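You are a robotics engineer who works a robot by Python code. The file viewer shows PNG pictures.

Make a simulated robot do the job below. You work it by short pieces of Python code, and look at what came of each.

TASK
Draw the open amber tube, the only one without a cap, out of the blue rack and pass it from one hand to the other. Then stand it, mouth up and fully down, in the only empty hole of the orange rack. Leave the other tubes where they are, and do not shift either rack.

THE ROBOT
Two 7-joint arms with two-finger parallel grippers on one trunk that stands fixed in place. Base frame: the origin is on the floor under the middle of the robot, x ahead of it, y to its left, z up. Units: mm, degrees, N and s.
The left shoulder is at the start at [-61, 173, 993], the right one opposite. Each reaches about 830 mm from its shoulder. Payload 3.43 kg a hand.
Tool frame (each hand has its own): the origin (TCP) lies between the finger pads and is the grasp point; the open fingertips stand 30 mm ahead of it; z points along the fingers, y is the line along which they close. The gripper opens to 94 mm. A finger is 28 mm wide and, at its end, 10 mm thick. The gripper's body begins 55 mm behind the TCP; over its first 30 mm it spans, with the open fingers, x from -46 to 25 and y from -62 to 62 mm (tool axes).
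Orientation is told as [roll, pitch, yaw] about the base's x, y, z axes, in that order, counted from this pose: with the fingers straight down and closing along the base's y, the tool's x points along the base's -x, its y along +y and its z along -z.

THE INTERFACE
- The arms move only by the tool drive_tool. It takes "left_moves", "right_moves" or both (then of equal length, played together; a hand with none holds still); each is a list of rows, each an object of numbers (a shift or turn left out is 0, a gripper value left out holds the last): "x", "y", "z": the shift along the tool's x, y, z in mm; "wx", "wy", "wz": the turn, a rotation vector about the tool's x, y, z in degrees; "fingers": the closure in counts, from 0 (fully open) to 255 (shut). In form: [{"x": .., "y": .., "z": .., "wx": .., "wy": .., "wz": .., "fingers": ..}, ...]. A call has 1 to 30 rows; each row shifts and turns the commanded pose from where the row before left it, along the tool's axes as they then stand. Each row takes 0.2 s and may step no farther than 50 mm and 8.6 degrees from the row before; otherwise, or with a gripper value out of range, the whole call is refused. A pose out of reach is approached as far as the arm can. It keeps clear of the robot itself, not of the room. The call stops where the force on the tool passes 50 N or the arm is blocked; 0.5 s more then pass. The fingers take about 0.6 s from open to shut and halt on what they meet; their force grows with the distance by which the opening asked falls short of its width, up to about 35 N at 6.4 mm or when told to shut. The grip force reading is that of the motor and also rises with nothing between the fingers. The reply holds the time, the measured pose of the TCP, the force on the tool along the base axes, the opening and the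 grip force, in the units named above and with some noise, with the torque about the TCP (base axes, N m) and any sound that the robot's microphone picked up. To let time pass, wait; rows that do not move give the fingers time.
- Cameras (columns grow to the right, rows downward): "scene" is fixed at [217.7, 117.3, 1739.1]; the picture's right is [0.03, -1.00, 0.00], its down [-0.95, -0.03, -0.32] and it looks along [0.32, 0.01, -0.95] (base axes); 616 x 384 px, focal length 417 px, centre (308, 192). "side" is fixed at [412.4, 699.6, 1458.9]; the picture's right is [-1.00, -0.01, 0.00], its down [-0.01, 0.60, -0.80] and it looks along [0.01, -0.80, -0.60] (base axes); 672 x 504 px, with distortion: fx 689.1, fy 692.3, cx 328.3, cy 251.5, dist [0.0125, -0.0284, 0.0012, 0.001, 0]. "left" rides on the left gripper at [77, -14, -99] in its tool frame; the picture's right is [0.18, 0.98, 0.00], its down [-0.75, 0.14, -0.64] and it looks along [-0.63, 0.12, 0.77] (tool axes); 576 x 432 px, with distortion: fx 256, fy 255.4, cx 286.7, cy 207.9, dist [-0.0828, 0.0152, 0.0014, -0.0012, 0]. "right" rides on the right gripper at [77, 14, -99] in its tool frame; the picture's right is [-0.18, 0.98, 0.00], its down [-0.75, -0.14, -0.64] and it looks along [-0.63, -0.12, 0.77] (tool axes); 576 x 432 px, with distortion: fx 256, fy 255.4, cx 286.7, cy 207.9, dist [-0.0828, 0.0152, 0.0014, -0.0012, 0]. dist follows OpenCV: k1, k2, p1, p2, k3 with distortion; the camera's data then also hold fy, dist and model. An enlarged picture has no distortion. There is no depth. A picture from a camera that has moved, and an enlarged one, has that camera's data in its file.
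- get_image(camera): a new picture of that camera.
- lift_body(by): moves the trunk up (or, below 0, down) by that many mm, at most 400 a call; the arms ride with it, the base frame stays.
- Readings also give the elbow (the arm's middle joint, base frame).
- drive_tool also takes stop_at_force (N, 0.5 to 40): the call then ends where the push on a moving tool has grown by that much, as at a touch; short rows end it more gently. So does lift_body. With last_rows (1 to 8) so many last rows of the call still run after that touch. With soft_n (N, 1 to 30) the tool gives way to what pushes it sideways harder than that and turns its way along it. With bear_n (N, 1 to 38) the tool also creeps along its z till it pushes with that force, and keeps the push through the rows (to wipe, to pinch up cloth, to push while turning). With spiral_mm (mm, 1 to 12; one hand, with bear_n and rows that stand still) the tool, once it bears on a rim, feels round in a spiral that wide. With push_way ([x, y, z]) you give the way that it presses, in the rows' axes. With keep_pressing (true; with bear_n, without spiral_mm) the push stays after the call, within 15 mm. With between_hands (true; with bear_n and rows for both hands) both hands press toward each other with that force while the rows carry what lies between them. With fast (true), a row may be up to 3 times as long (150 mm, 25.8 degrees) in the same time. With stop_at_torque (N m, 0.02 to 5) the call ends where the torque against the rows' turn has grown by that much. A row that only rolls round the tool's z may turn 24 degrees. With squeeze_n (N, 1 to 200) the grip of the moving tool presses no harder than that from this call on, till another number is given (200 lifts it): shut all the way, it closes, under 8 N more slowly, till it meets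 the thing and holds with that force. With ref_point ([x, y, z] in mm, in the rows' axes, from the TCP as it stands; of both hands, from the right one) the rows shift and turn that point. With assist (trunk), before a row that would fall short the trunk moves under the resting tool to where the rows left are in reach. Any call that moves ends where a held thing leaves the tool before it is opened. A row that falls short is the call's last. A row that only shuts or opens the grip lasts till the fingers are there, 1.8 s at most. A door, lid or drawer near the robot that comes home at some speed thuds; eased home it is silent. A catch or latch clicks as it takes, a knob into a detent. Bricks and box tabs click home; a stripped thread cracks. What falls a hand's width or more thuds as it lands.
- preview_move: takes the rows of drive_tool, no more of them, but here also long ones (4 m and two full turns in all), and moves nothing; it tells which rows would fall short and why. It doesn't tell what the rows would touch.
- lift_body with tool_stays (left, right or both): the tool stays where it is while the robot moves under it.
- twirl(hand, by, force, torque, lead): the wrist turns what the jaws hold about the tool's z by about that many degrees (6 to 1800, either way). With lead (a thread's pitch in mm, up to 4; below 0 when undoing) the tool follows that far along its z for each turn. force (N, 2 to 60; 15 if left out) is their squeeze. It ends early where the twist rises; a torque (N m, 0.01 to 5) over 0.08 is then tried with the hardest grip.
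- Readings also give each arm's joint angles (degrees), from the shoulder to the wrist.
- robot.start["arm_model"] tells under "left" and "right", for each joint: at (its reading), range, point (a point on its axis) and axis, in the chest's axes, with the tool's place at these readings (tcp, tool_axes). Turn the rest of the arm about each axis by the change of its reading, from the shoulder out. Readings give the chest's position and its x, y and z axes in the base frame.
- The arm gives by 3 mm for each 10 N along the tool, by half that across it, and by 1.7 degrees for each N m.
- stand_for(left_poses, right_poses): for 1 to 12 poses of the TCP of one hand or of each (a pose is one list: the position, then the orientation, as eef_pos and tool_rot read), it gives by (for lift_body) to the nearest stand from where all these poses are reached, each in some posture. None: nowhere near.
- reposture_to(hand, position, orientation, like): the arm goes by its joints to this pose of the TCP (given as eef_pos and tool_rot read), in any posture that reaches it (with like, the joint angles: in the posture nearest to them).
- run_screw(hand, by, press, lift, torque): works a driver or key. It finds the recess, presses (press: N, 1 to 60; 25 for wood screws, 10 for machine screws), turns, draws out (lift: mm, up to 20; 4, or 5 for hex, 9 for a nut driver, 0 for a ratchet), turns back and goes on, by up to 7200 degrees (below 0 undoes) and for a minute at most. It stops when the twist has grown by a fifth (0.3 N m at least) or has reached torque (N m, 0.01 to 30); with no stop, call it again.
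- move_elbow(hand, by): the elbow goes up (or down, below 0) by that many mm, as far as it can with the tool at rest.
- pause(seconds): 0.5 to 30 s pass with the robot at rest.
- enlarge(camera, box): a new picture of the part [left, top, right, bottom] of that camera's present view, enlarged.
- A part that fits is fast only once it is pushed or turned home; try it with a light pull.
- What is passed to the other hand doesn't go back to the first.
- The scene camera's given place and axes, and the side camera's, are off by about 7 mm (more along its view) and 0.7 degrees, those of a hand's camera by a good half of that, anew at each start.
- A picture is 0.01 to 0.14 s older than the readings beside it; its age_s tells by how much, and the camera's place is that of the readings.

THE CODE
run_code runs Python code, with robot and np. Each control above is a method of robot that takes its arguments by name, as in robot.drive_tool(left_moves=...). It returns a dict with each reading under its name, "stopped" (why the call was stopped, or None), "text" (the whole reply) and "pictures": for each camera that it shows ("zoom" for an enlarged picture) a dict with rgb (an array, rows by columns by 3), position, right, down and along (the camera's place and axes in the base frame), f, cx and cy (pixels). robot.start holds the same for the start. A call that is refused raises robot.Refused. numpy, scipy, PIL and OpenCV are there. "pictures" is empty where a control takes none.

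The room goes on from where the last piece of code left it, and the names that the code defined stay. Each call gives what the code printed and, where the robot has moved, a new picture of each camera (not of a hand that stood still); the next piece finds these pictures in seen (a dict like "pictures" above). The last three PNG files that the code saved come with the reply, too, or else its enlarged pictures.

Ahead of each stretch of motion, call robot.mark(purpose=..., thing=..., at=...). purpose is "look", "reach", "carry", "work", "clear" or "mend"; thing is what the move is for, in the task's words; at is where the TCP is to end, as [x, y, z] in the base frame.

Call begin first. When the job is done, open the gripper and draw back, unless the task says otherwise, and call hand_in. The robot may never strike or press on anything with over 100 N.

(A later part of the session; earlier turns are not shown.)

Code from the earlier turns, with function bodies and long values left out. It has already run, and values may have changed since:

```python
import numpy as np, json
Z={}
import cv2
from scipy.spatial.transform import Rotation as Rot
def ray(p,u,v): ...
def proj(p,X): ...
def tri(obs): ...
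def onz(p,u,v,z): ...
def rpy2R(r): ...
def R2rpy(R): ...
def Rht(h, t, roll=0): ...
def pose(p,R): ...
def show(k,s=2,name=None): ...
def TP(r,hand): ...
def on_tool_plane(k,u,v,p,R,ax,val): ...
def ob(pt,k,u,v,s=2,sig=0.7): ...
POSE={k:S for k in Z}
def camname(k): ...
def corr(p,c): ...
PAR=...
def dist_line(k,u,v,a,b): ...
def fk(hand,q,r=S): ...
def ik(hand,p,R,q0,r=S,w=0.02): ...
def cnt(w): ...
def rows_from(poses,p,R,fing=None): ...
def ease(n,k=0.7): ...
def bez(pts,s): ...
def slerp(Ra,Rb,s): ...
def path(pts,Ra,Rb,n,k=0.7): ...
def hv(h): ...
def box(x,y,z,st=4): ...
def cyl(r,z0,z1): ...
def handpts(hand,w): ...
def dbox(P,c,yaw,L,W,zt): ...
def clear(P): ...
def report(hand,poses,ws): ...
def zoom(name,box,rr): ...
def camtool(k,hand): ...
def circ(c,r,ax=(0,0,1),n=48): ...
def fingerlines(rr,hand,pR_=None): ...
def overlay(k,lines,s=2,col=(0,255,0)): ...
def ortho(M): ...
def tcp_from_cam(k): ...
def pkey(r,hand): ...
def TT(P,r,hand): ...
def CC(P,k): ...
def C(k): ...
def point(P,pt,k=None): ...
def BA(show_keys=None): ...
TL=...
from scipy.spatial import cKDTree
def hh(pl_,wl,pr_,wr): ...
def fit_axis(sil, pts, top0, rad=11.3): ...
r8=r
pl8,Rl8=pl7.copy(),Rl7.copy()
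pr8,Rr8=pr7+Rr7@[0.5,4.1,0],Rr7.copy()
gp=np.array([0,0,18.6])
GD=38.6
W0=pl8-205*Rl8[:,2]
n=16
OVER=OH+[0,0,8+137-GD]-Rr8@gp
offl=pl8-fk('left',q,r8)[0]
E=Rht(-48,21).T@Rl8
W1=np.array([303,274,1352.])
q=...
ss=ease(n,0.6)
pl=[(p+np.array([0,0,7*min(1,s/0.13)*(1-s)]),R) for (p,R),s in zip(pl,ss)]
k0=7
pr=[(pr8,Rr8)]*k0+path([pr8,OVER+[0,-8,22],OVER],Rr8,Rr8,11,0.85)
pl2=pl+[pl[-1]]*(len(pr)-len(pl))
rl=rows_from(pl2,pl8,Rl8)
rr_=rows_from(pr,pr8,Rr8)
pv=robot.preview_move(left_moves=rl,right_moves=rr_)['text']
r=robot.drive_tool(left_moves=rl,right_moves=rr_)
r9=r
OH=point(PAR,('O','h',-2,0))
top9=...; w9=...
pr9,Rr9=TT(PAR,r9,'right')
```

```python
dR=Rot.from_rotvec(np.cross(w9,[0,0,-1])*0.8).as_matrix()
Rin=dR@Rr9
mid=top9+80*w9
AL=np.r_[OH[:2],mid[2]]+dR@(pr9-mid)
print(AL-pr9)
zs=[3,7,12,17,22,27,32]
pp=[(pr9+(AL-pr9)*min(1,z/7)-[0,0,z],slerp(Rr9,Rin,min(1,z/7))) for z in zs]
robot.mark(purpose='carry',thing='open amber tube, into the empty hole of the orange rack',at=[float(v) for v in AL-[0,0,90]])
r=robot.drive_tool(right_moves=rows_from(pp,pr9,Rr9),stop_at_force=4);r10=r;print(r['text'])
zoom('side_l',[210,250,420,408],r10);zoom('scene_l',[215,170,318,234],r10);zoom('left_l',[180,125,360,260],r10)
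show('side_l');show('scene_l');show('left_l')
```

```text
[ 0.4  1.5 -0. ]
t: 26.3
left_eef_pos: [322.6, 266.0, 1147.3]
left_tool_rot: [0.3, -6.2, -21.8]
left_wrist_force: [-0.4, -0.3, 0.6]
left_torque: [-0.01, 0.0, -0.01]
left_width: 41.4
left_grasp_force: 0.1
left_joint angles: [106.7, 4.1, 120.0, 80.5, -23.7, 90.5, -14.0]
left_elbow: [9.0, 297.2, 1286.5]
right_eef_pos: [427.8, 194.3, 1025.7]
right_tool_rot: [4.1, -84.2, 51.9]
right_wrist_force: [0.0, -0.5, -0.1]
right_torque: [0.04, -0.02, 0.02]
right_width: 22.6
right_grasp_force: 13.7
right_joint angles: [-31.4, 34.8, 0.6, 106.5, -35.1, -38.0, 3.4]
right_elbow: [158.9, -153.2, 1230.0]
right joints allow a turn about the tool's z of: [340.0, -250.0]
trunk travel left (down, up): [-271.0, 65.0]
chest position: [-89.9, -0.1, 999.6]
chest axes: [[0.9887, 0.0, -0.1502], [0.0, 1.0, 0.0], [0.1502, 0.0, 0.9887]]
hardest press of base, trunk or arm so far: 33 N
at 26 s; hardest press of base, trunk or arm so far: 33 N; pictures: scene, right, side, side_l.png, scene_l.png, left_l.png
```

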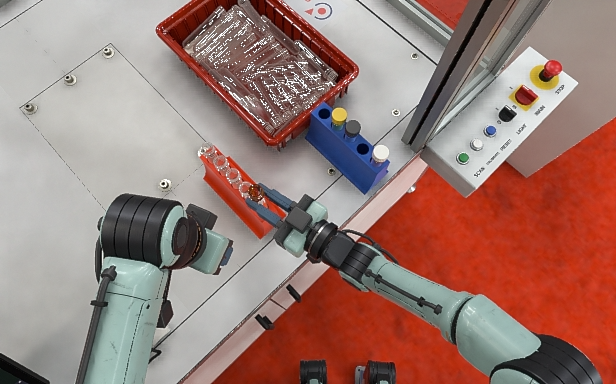

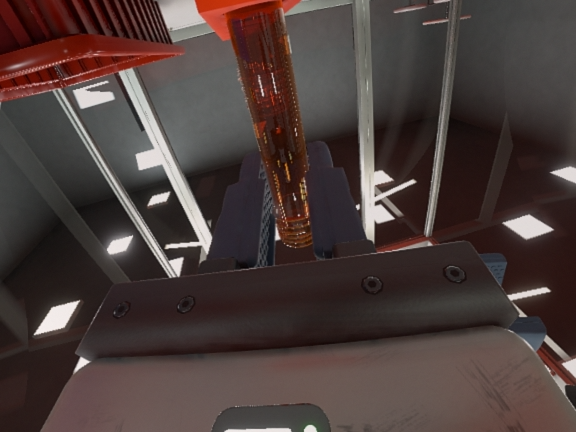

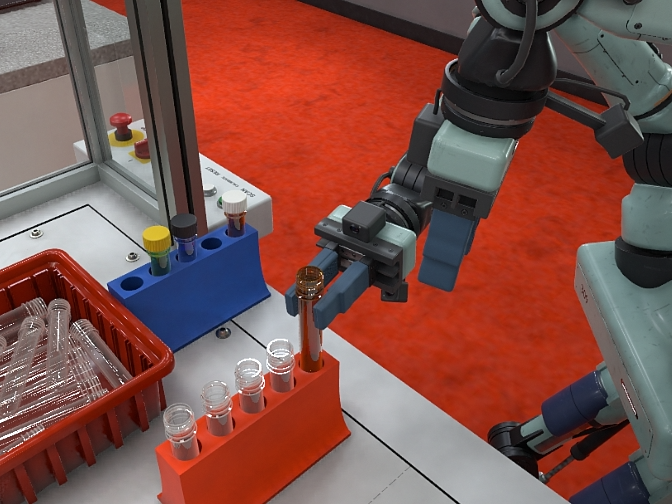

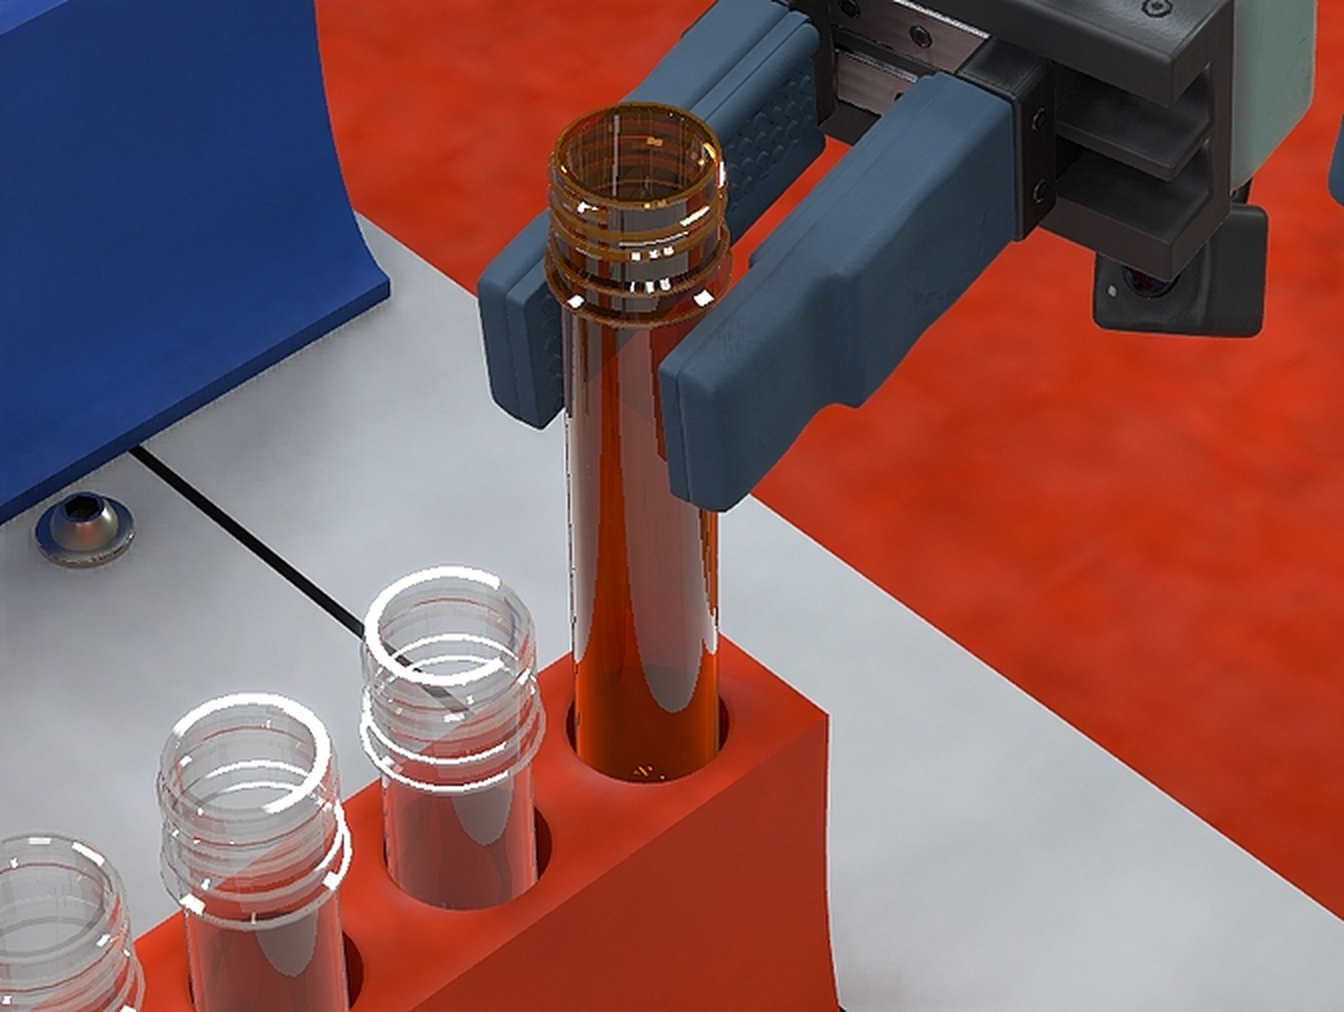

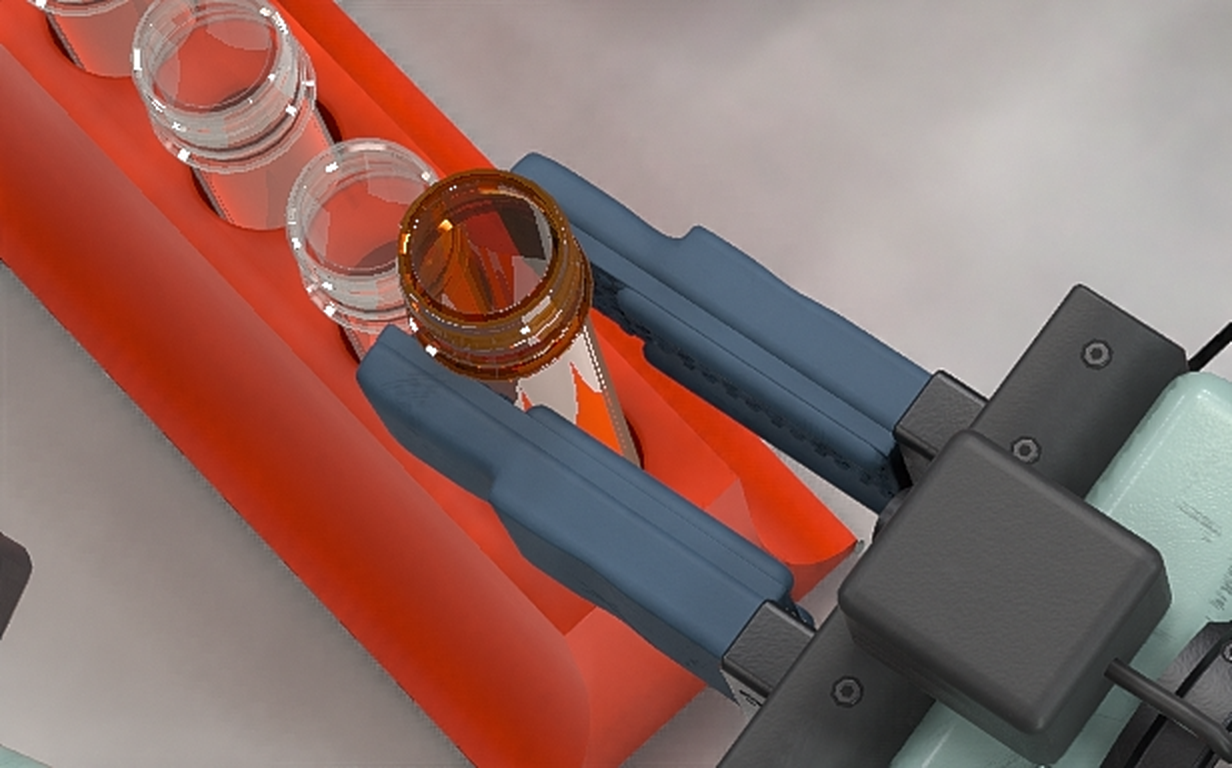

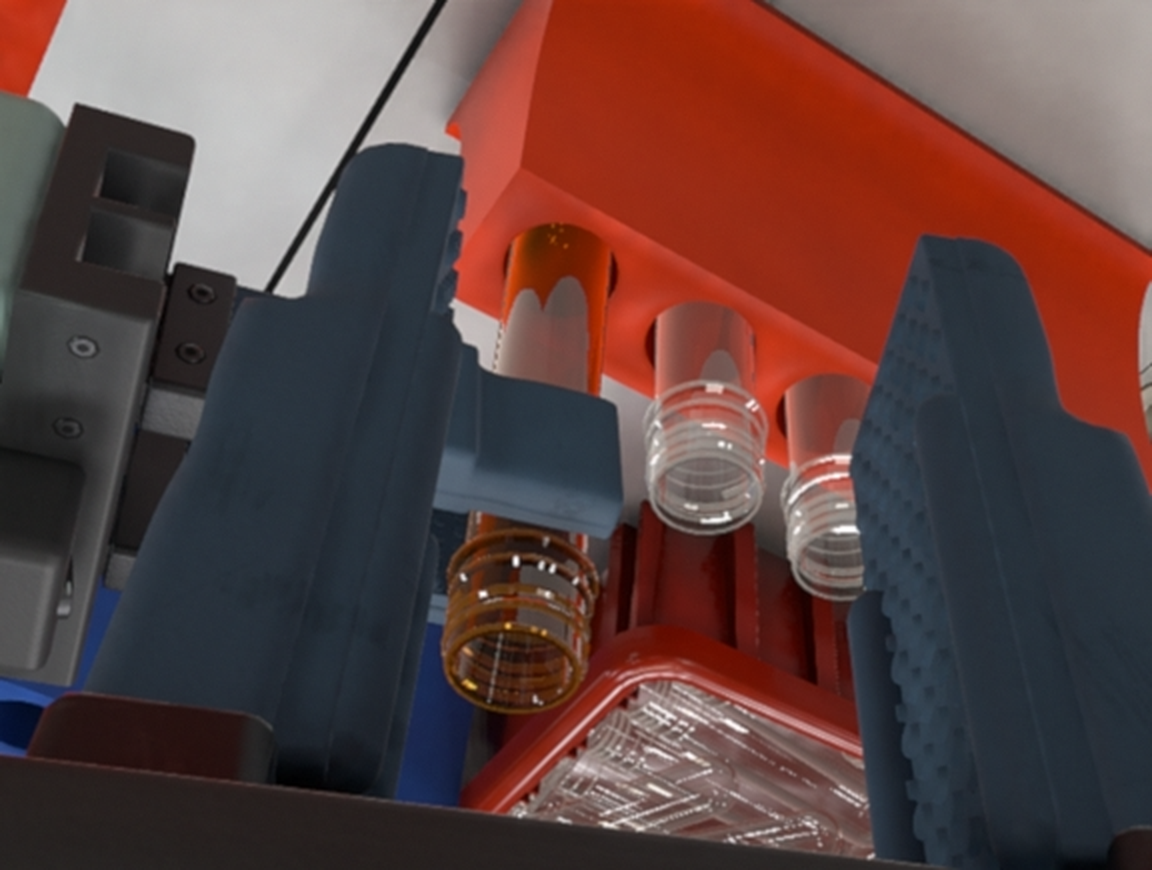

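```python
POSE['left_l']=r9
top10,w10=fit_axis([('side_l',564,440),('side_l',570,600),('side_l',576,735),('side_l',718,520),('side_l',720,735),('scene_l',593,322),('scene_l',640,460),('left_l',509,275),('left_l',494,365),('left_l',611,275),('left_l',602,385)],
 [('side_l',638,156,0),('scene_l',484,249,0),('left_l',516,667,0)],OH+[0,0,113])
with np.printoptions(precision=2): print('top off',top10-OH,'tip off',top10+126*w10-OH)
drop=top9[2]-top10[2];avail=1041.0-drop-OH[2];print(drop,avail)
mid=top10+80*w10;dxy=np.r_[(OH-mid)[:2],0];print(dxy)
assert np.linalg.norm(dxy)<1.5 and 57<avail<63
p10=AL-[0,0,32];D=avail-2.0
dR=Rot.from_rotvec(np.cross(w10,[0,0,-1])*0.7).as_matrix();R10=dR@Rin
sh=dxy+(dR-np.eye(3))@(p10-mid)
zs=np.r_[np.linspace(4.8,D-5,11),D-2,D]
pp=[(p10+sh*min(1,z/20)-[0,0,z],slerp(Rin,R10,min(1,z/20))) for z in zs]
report('right',pp,23)
r=robot.drive_tool(right_moves=rows_from(pp,p10,Rin),stop_at_force=4);r11=r;print(r['text'])
p11=pp[-1][0]
zoom('side_m',[240,290,400,410],r11);zoom('right_m',[150,60,430,270],r11);zoom('left_m',[180,125,360,260],r11)
show('side_m');show('right_m');show('left_m')
```

```text
top [ 438.61  210.93 1062.69] lean deg [-0.31  0.17] r 11.516454826260672 res [ 0.15  0.03 -0.23 -0.    0.17  0.24  0.29 -0.34 -0.14 -0.01  0.04  0.25  0.18 -0.21 -0.    0.38  0.06 -0.08 -0.61  0.16  0.22]
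top off [  0.78  -0.51 113.76] tip off [  0.09  -0.13 -12.24]
31.43572617177506 60.63111381600504
[-0.3  0.3  0. ]
{('fing', 'o-1'): (8.7, 12), ('fing', 'O'): (1.0, 12), ('cam', 'table'): (21.2, 12)}
t: 29.4
left_eef_pos: [322.6, 266.0, 1147.3]
left_tool_rot: [0.3, -6.2, -21.8]
left_wrist_force: [0.3, -0.3, -0.6]
left_torque: [0.01, 0.02, 0.02]
left_width: 41.4
left_grasp_force: 0.1
left_joint angles: [106.7, 4.1, 120.0, 80.5, -23.7, 90.5, -14.0]
left_elbow: [9.0, 297.2, 1286.5]
right_eef_pos: [427.1, 196.9, 965.1]
right_tool_rot: [0.5, -84.3, 55.7]
right_wrist_force: [-0.3, 0.3, -0.3]
right_torque: [0.02, -0.05, 0.01]
right_width: 22.6
right_grasp_force: 13.4
right_joint angles: [-29.5, 41.9, -0.7, 107.5, -34.0, -46.2, -1.1]
right_elbow: [183.9, -136.2, 1203.1]
right joints allow a turn about the tool's z of: [340.0, -240.0]
trunk travel left (down, up): [-271.0, 65.0]
chest position: [-89.9, -0.1, 999.6]
chest axes: [[0.9887, 0.0, -0.1502], [0.0, 1.0, 0.0], [0.1502, 0.0, 0.9887]]
hardest press of base, trunk or arm so far: 33 N
at 29 s; hardest press of base, trunk or arm so far: 33 N; pictures: scene, right, side, side_m.png, right_m.png, left_m.png
```

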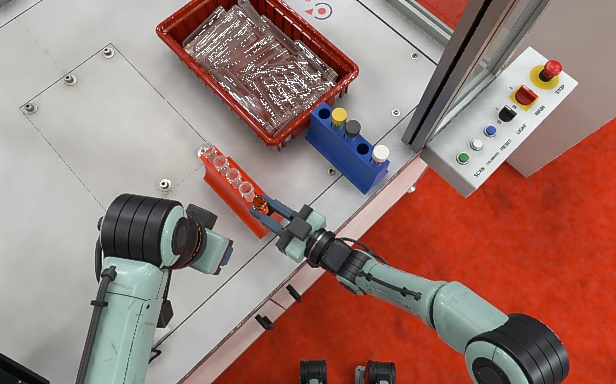

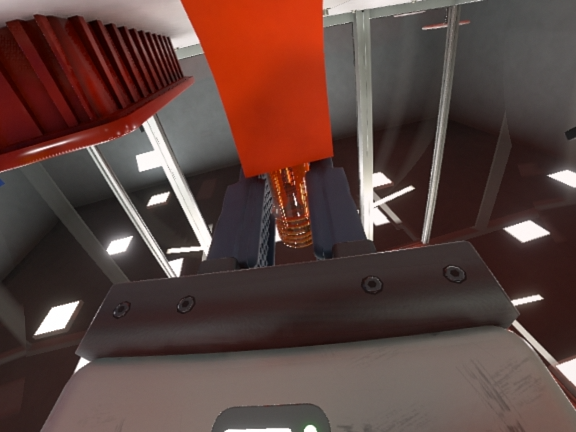

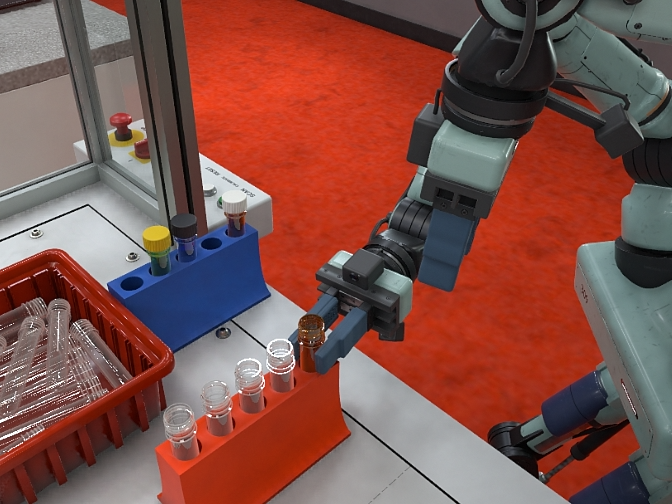

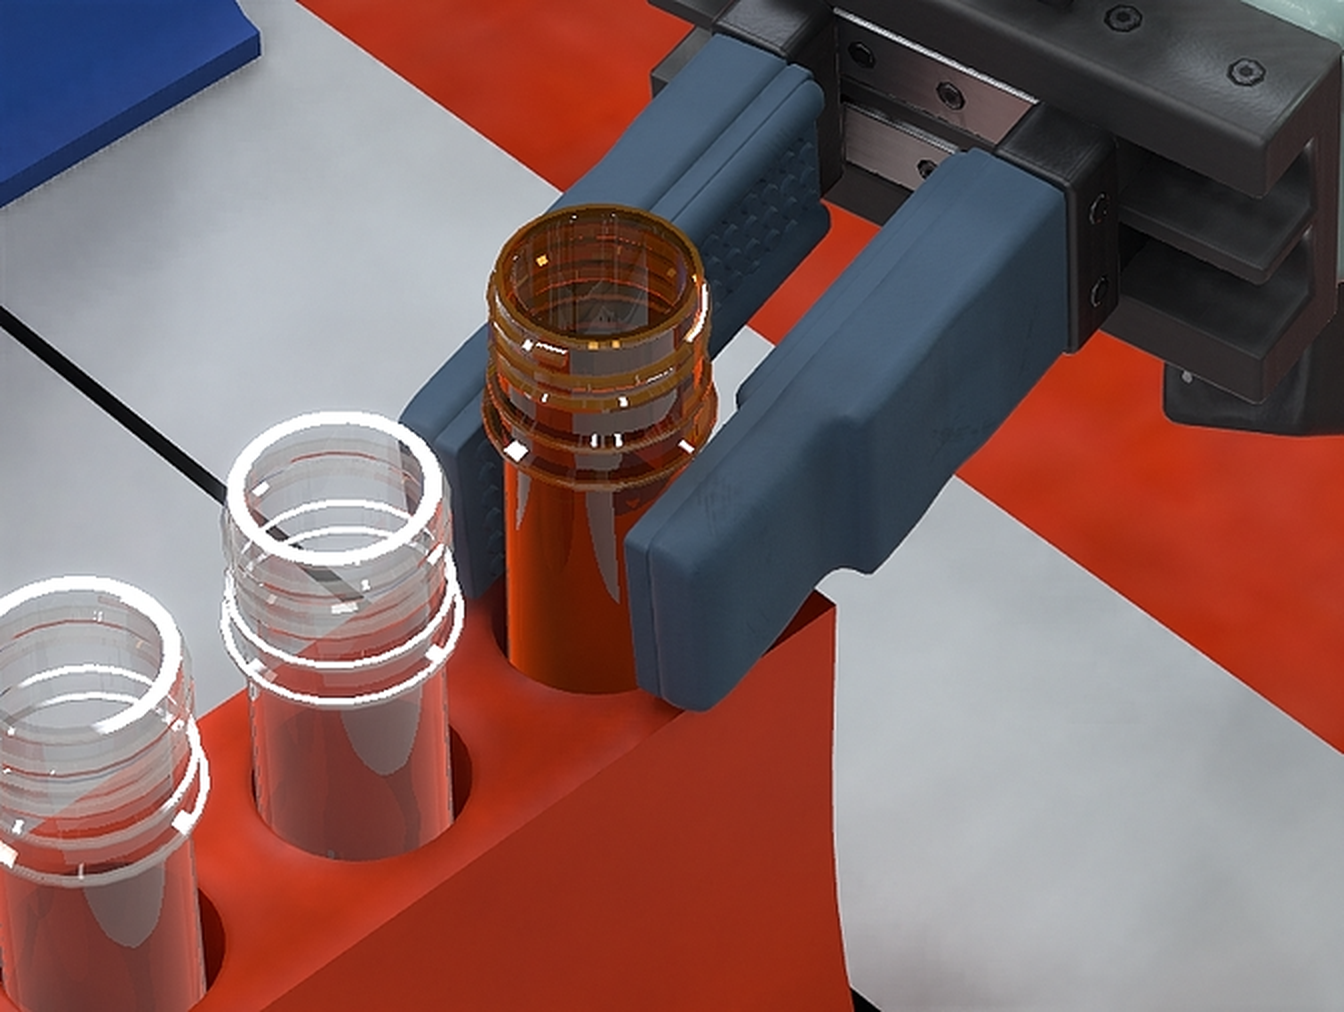

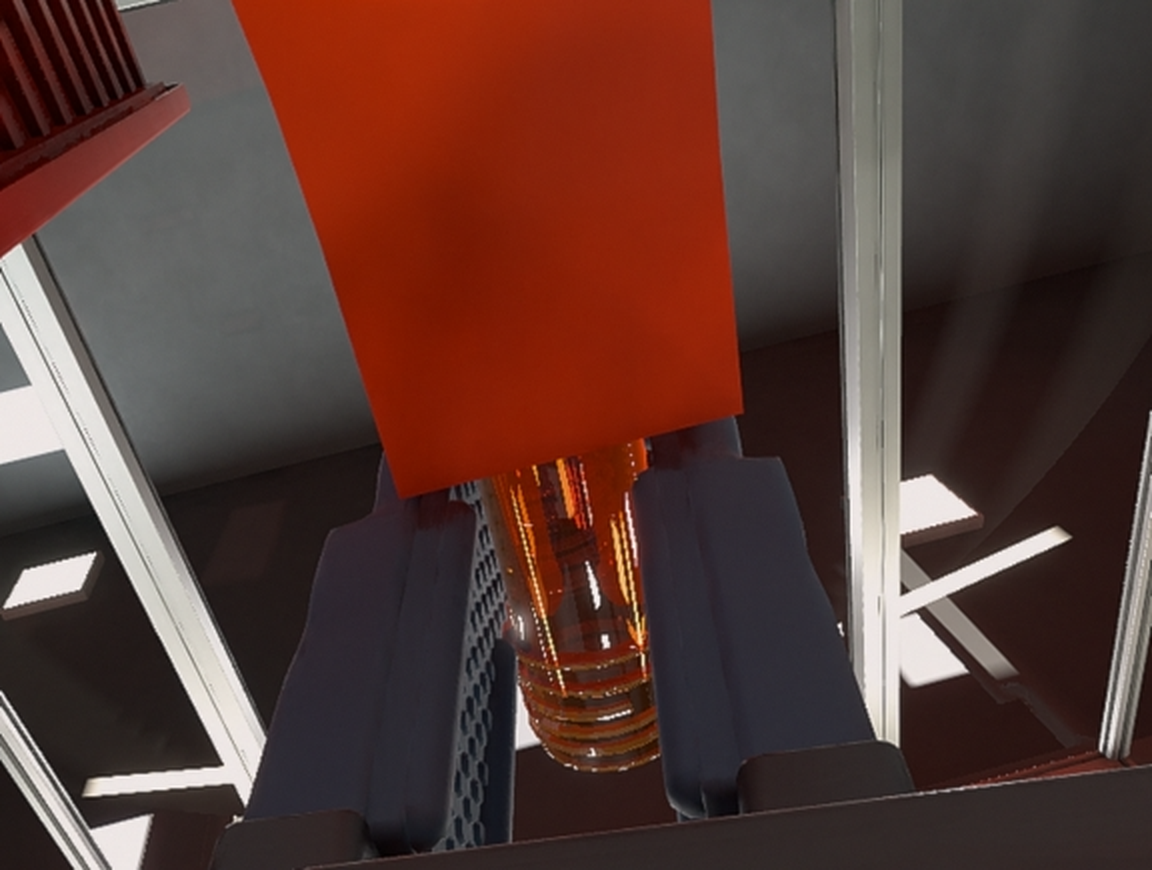

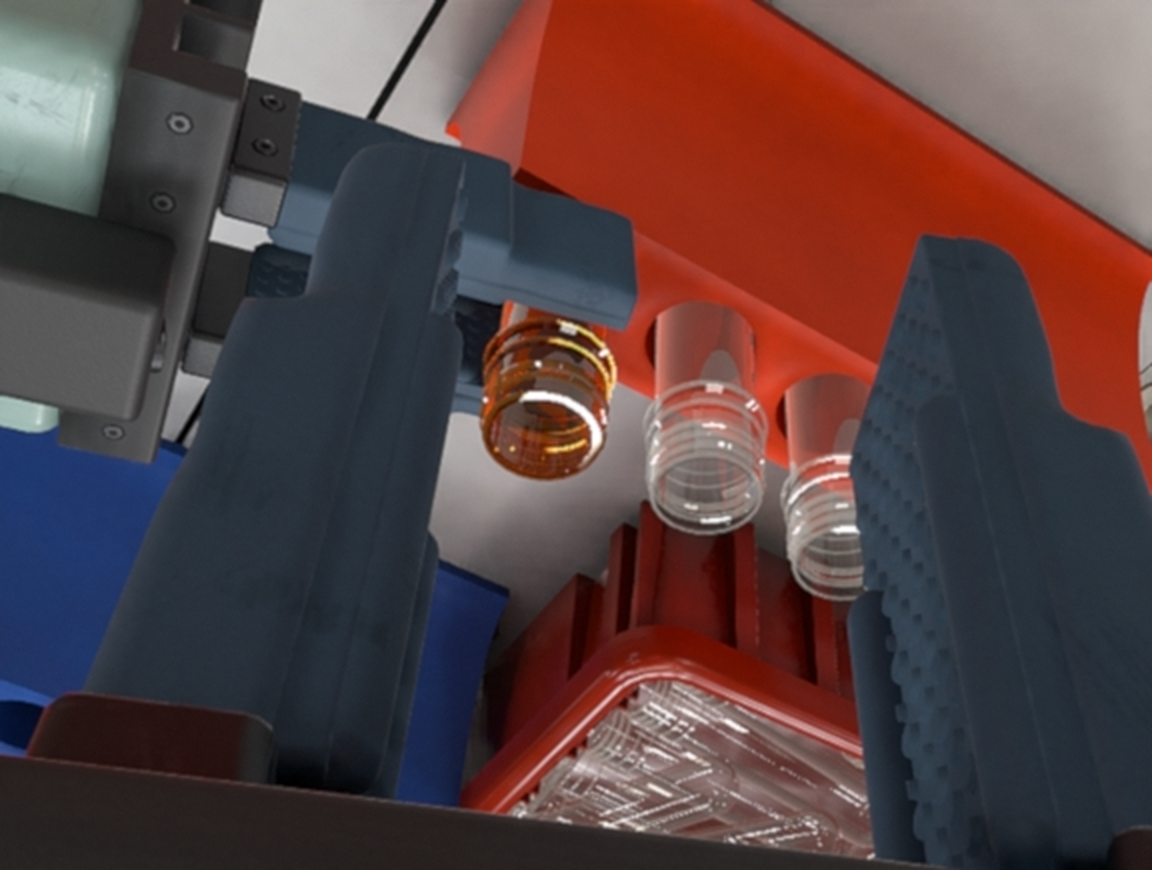

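```python
END=p11-95*hv(56)+[8,-5,55]
pp=path([p11,p11-55*hv(56)+[0,0,14],END],R10,R10,9)
fw=[40,40,40,40,55,75,94,94,94]
report('right',pp,fw);print([hh(TP(r11,'left'),41.4,a,b) for a,b in zip(pp,fw)])
rows=rows_from(pp,p11,R10,[cnt(w) for w in fw])
pv=robot.preview_move(right_moves=rows)['text'];print(pv);assert pv.startswith('every row')
robot.mark(purpose='clear',thing='open amber tube, standing in the orange rack',at=[float(v) for v in END])
r=robot.drive_tool(right_moves=[{'fingers':cnt(40)}]);print(r['text'])
assert r['right_width']>36
r=robot.drive_tool(right_moves=rows);r12=r;print(r['text'])
zoom('side_n',[140,300,380,480],r12);zoom('scene_n',[170,135,330,235],r12);zoom('left_n',[180,125,360,260],r9)
show('side_n');show('scene_n');show('left_n')
```

```text
{('fing', 'o-1'): (17.3, 0), ('fing', 'O'): (2.9, 0), ('cam', 'table'): (23.0, 0)}
[{}, {}, {}, {}, {}, {}, {}, {}, {}]
every row is in reach
t: 29.9
left_eef_pos: [322.6, 265.9, 1147.3]
left_tool_rot: [0.3, -6.2, -21.8]
left_wrist_force: [-0.4, 0.1, 0.4]
left_mean force: [-0.05, -0.01, -0.13]
left_torque: [-0.01, 0.0, -0.01]
left_width: 41.4
left_grasp_force: 0.0
left_joint angles: [106.7, 4.1, 120.0, 80.5, -23.7, 90.5, -14.0]
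left_elbow: [9.0, 297.2, 1286.5]
right_eef_pos: [427.1, 196.8, 965.0]
right_tool_rot: [0.5, -84.3, 55.7]
right_wrist_force: [-0.4, -0.6, 0.6]
right_mean force: [0.22, -0.32, -0.3]
right_torque: [0.02, 0.06, -0.02]
right_width: 39.6
right_grasp_force: 0.1
right_joint angles: [-29.5, 42.0, -0.7, 107.5, -34.0, -46.2, -1.1]
right_elbow: [183.9, -136.2, 1203.1]
right joints allow a turn about the tool's z of: [340.0, -240.0]
trunk travel left (down, up): [-271.0, 65.0]
chest position: [-89.9, -0.1, 999.6]
chest axes: [[0.9887, 0.0, -0.1501], [0.0, 1.0, 0.0], [0.1501, 0.0, 0.9887]]
hardest press of base, trunk or arm so far: 33 N
t: 32.2
left_eef_pos: [322.5, 265.9, 1147.4]
left_tool_rot: [0.3, -6.2, -21.8]
left_wrist_force: [0.0, 0.9, -0.5]
left_torque: [0.05, 0.04, 0.01]
left_width: 41.4
left_grasp_force: 0.1
left_joint angles: [106.7, 4.1, 120.0, 80.5, -23.7, 90.5, -14.0]
left_elbow: [9.0, 297.2, 1286.5]
right_eef_pos: [382.0, 112.3, 1019.4]
right_tool_rot: [-0.2, -84.3, 56.2]
right_wrist_force: [0.2, 0.8, -0.3]
right_torque: [0.01, -0.02, 0.0]
right_width: 93.7
right_grasp_force: 0.1
right_joint angles: [-24.8, 23.3, -0.8, 124.4, -40.9, -46.2, 2.9]
right_elbow: [127.5, -207.6, 1255.3]
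right joints allow a turn about the tool's z of: [340.0, -250.0]
trunk travel left (down, up): [-271.0, 65.0]
chest position: [-89.9, -0.1, 999.6]
chest axes: [[0.9887, 0.0, -0.1501], [0.0, 1.0, 0.0], [0.1501, 0.0, 0.9887]]
hardest press of base, trunk or arm so far: 33 N
at 32 s; hardest press of base, trunk or arm so far: 33 N; pictures: scene, right, side, side_n.png, scene_n.png, left_n.png
```

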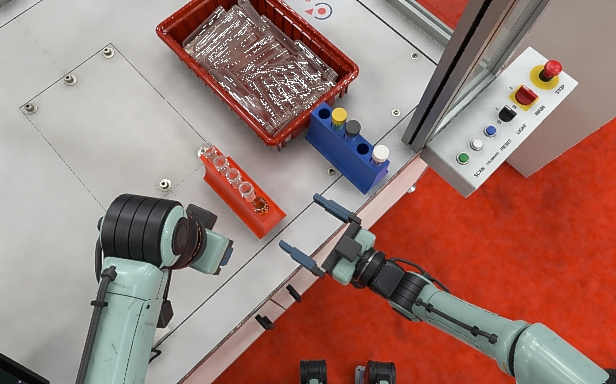

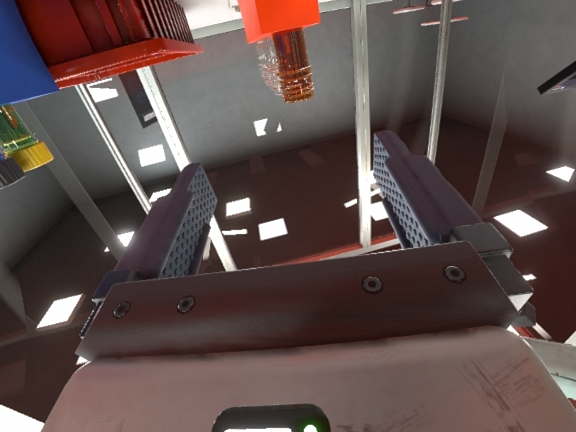

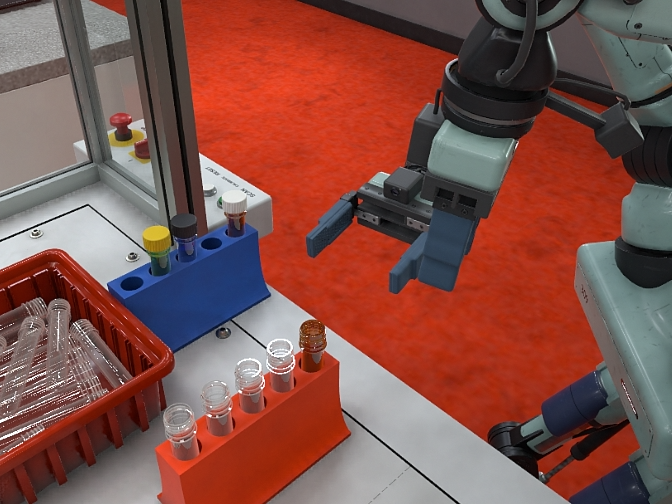

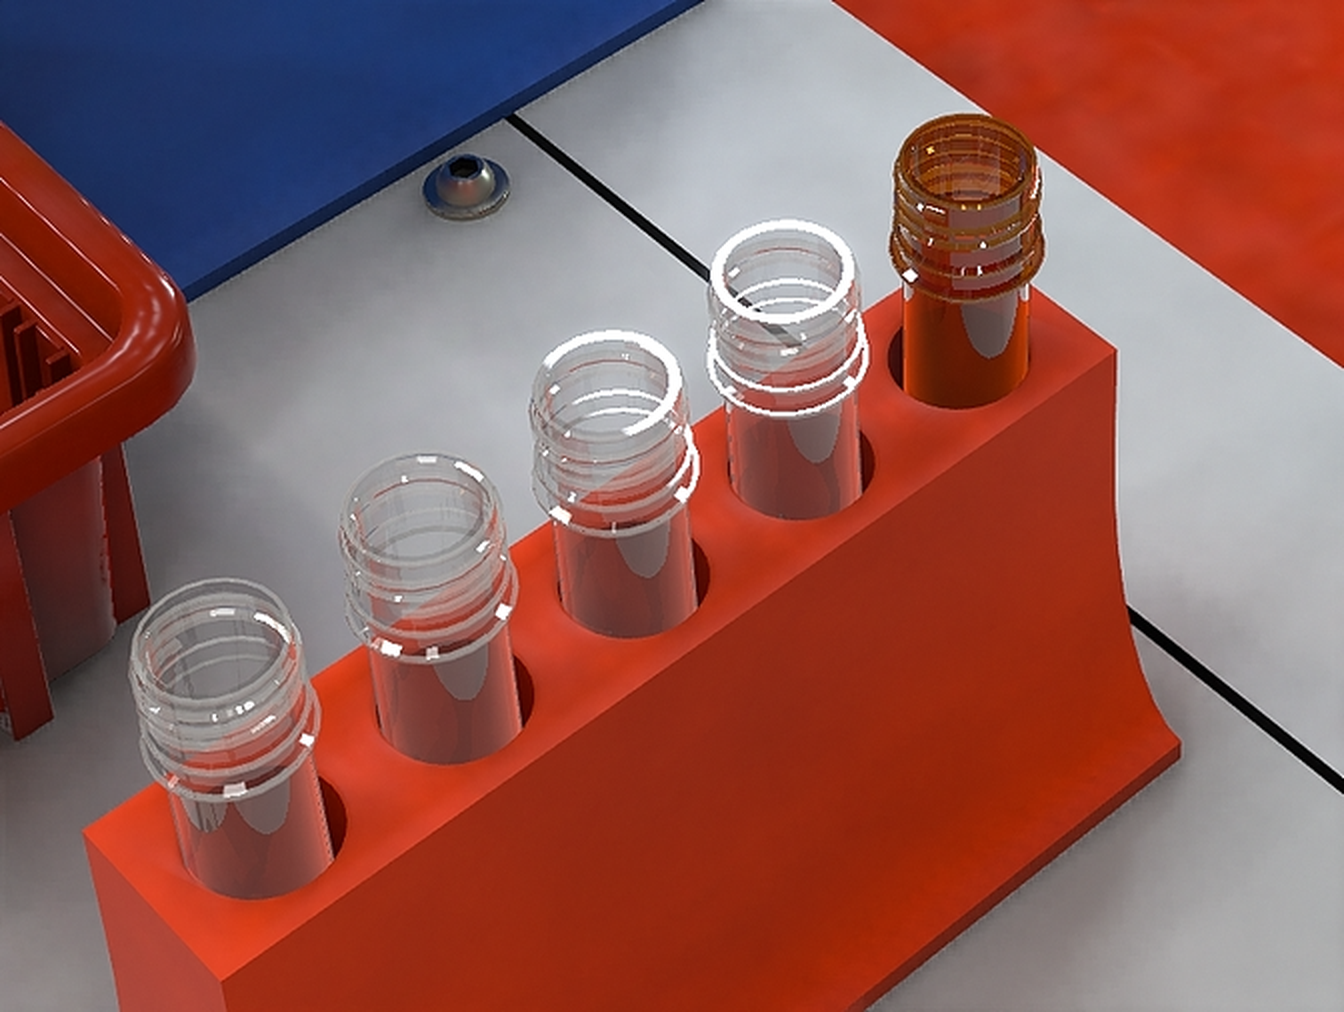

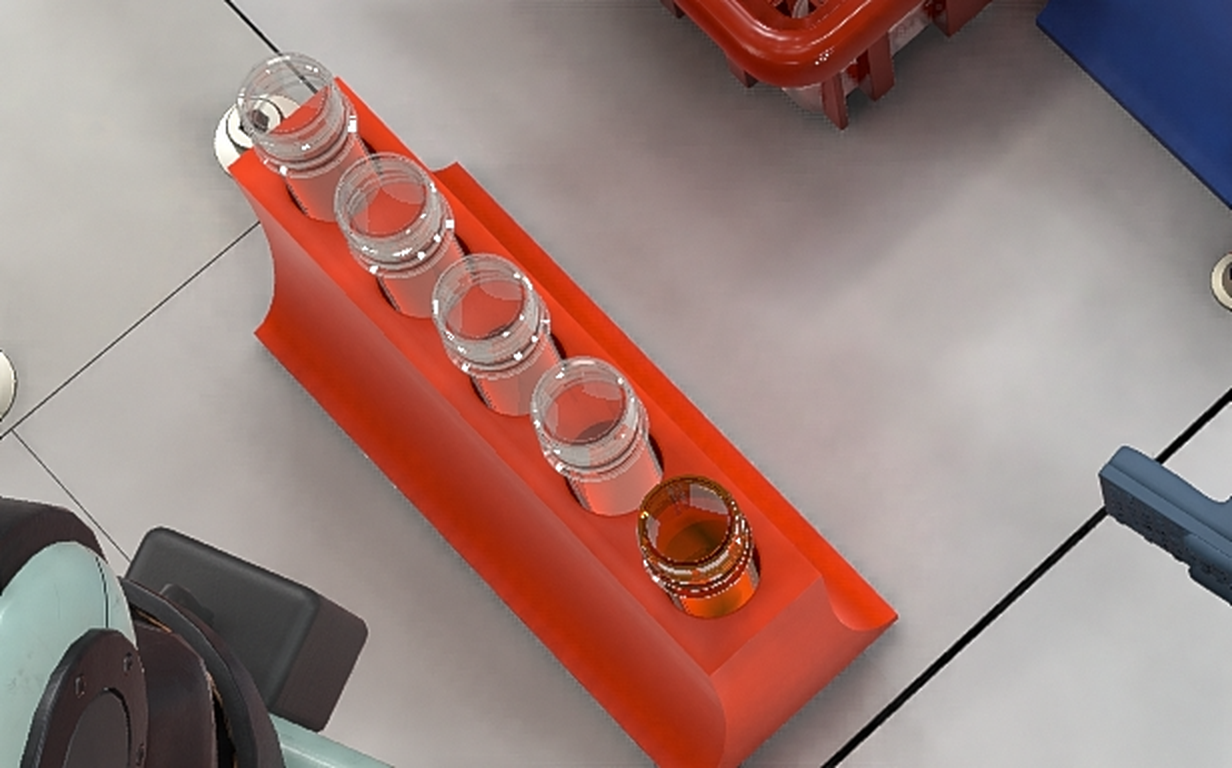

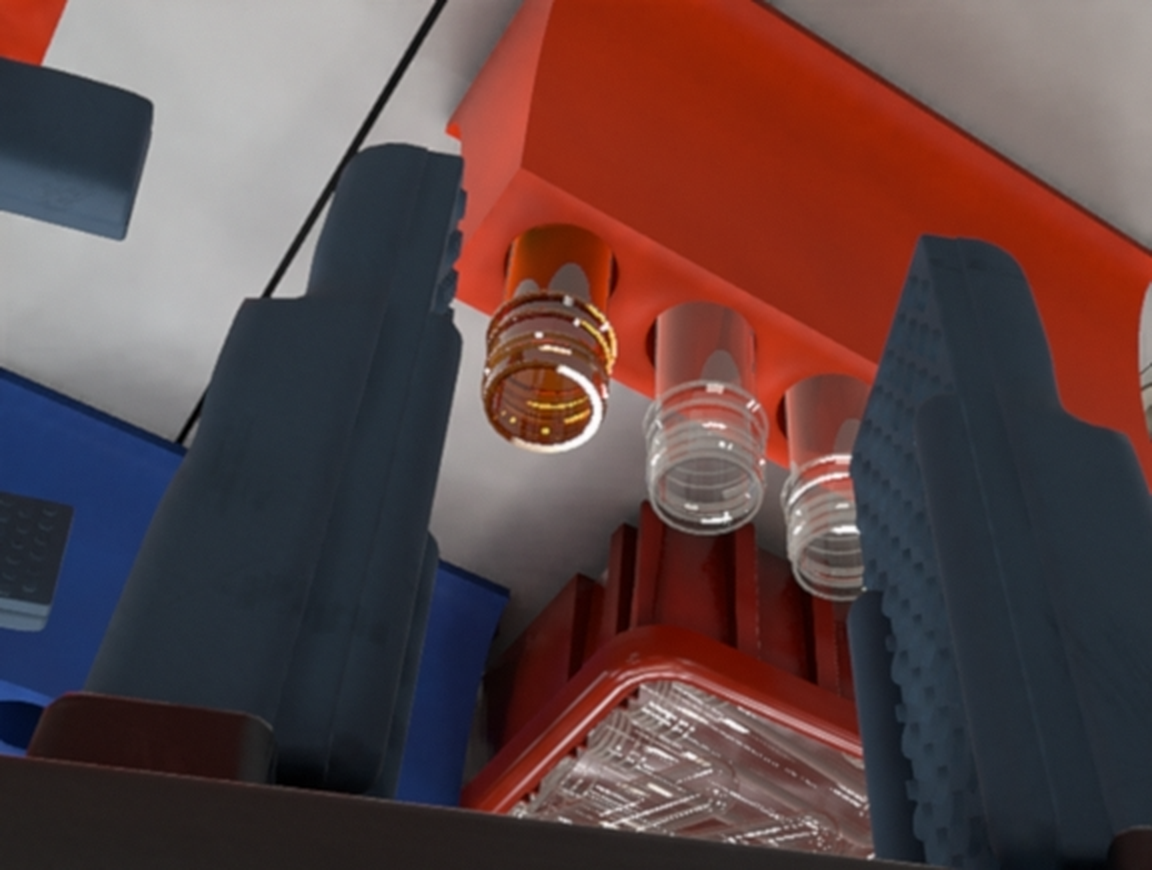

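```python
print('amber mouth',tri([(C('side_n'),967/2,162/2),(C('scene_n'),689/2,524/2),(C('left_n'),545/2,407/2)]))
print('neighbour',tri([(C('side_n'),784/2,271/2),(C('scene_n'),582/2,404/2),(C('left_n'),704/2,490/2)]),'amber at start',PAR['amber'])
zoom('scene_z',[280,85,420,205],r12);zoom('side_z',[90,170,290,320],r12)
def shift(a,b,box,depth):
    g=lambda k:cv2.cvtColor(Z[k]['rgb'],cv2.COLOR_RGB2GRAY)[box[1]:box[3],box[0]:box[2]].astype(np.float32)
    _,M=cv2.findTransformECC(g(a),g(b),np.eye(2,3,dtype=np.float32),cv2.MOTION_TRANSLATION)
    return np.round(M[:,2]*depth/Z[a]['f'],2).tolist()
print('blue mm',shift('scene_b','scene_z',(320,180,450,355),830),shift('scene_b','scene_z',(155,150,200,200),930),'orange mm',shift('scene_o','scene_n',(110,25,310,200),830),shift('scene_o','scene_n',(400,270,460,340),900))
show('scene_z');show('side_z')
```

```text
amber mouth (array([436. , 211.6, 996.1]), array([0.1, 0.5, 0.5]))
neighbour (array([465.8, 239.3, 996. ]), array([0.3, 0.2, 0.4])) amber at start [652.3  91.5 996.4]
blue mm [0.05999999865889549, -0.009999999776482582] [0.23000000417232513, 0.7799999713897705] orange mm [0.0, 0.0] [-0.0, 0.09000000357627869]
at 32 s; hardest press of base, trunk or arm so far: 33 N; pictures: scene_z.png, side_z.png
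```

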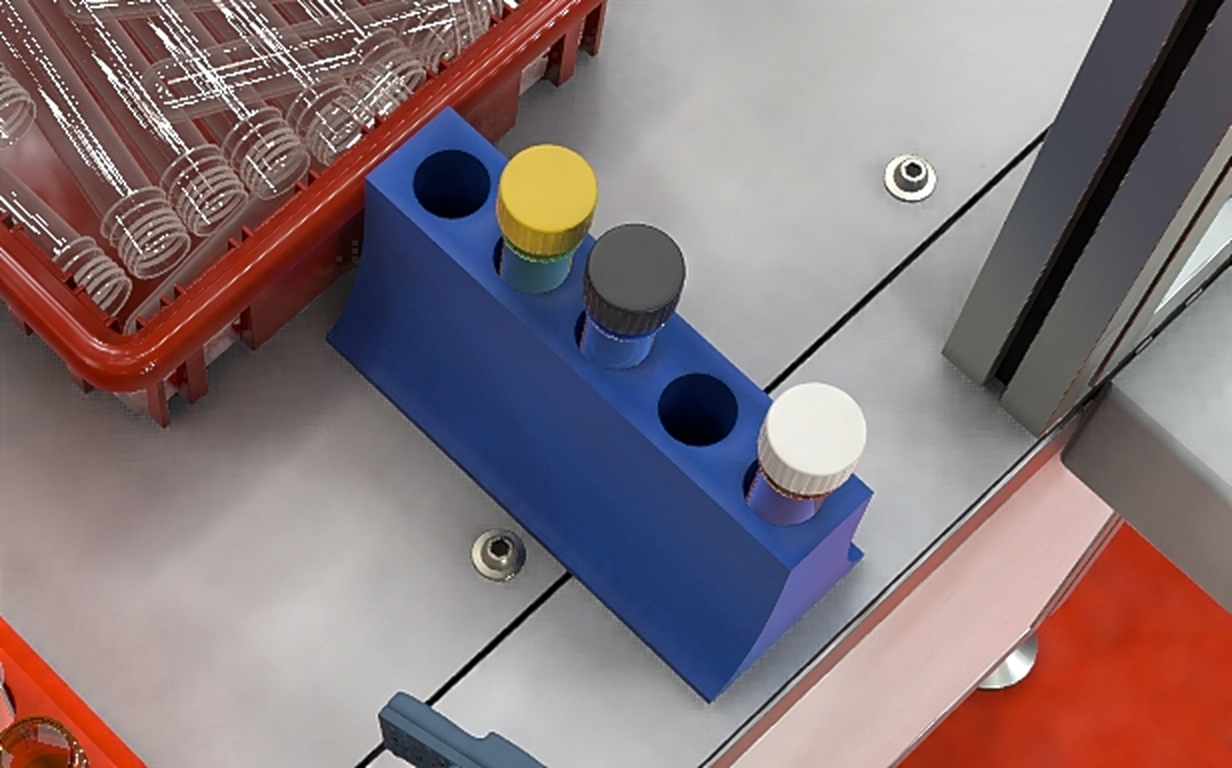

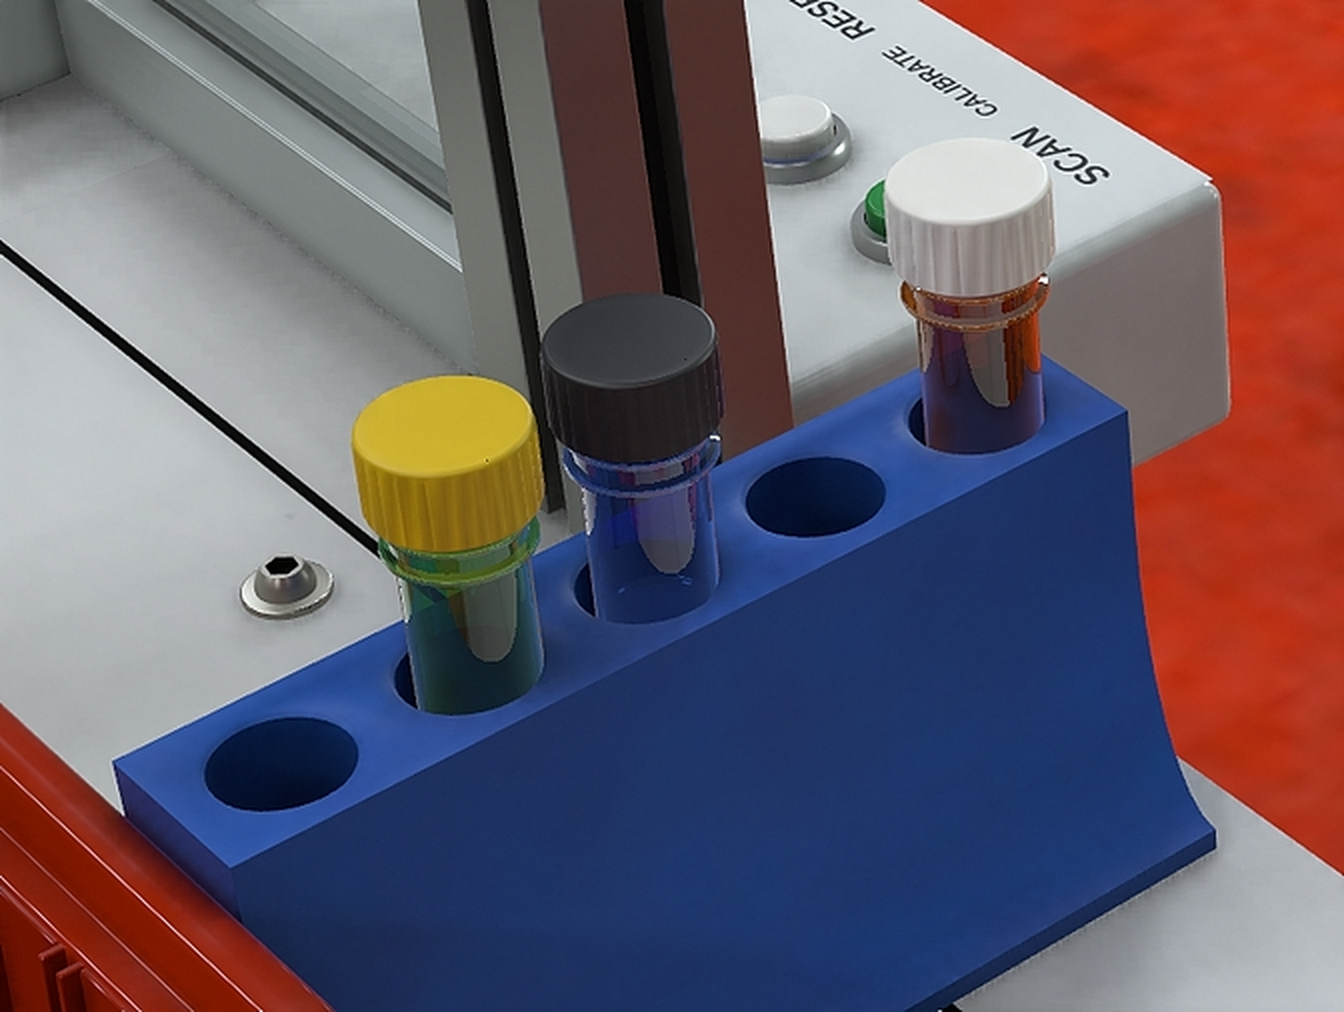

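Request:
hand_in()

```text
Handed in.
```

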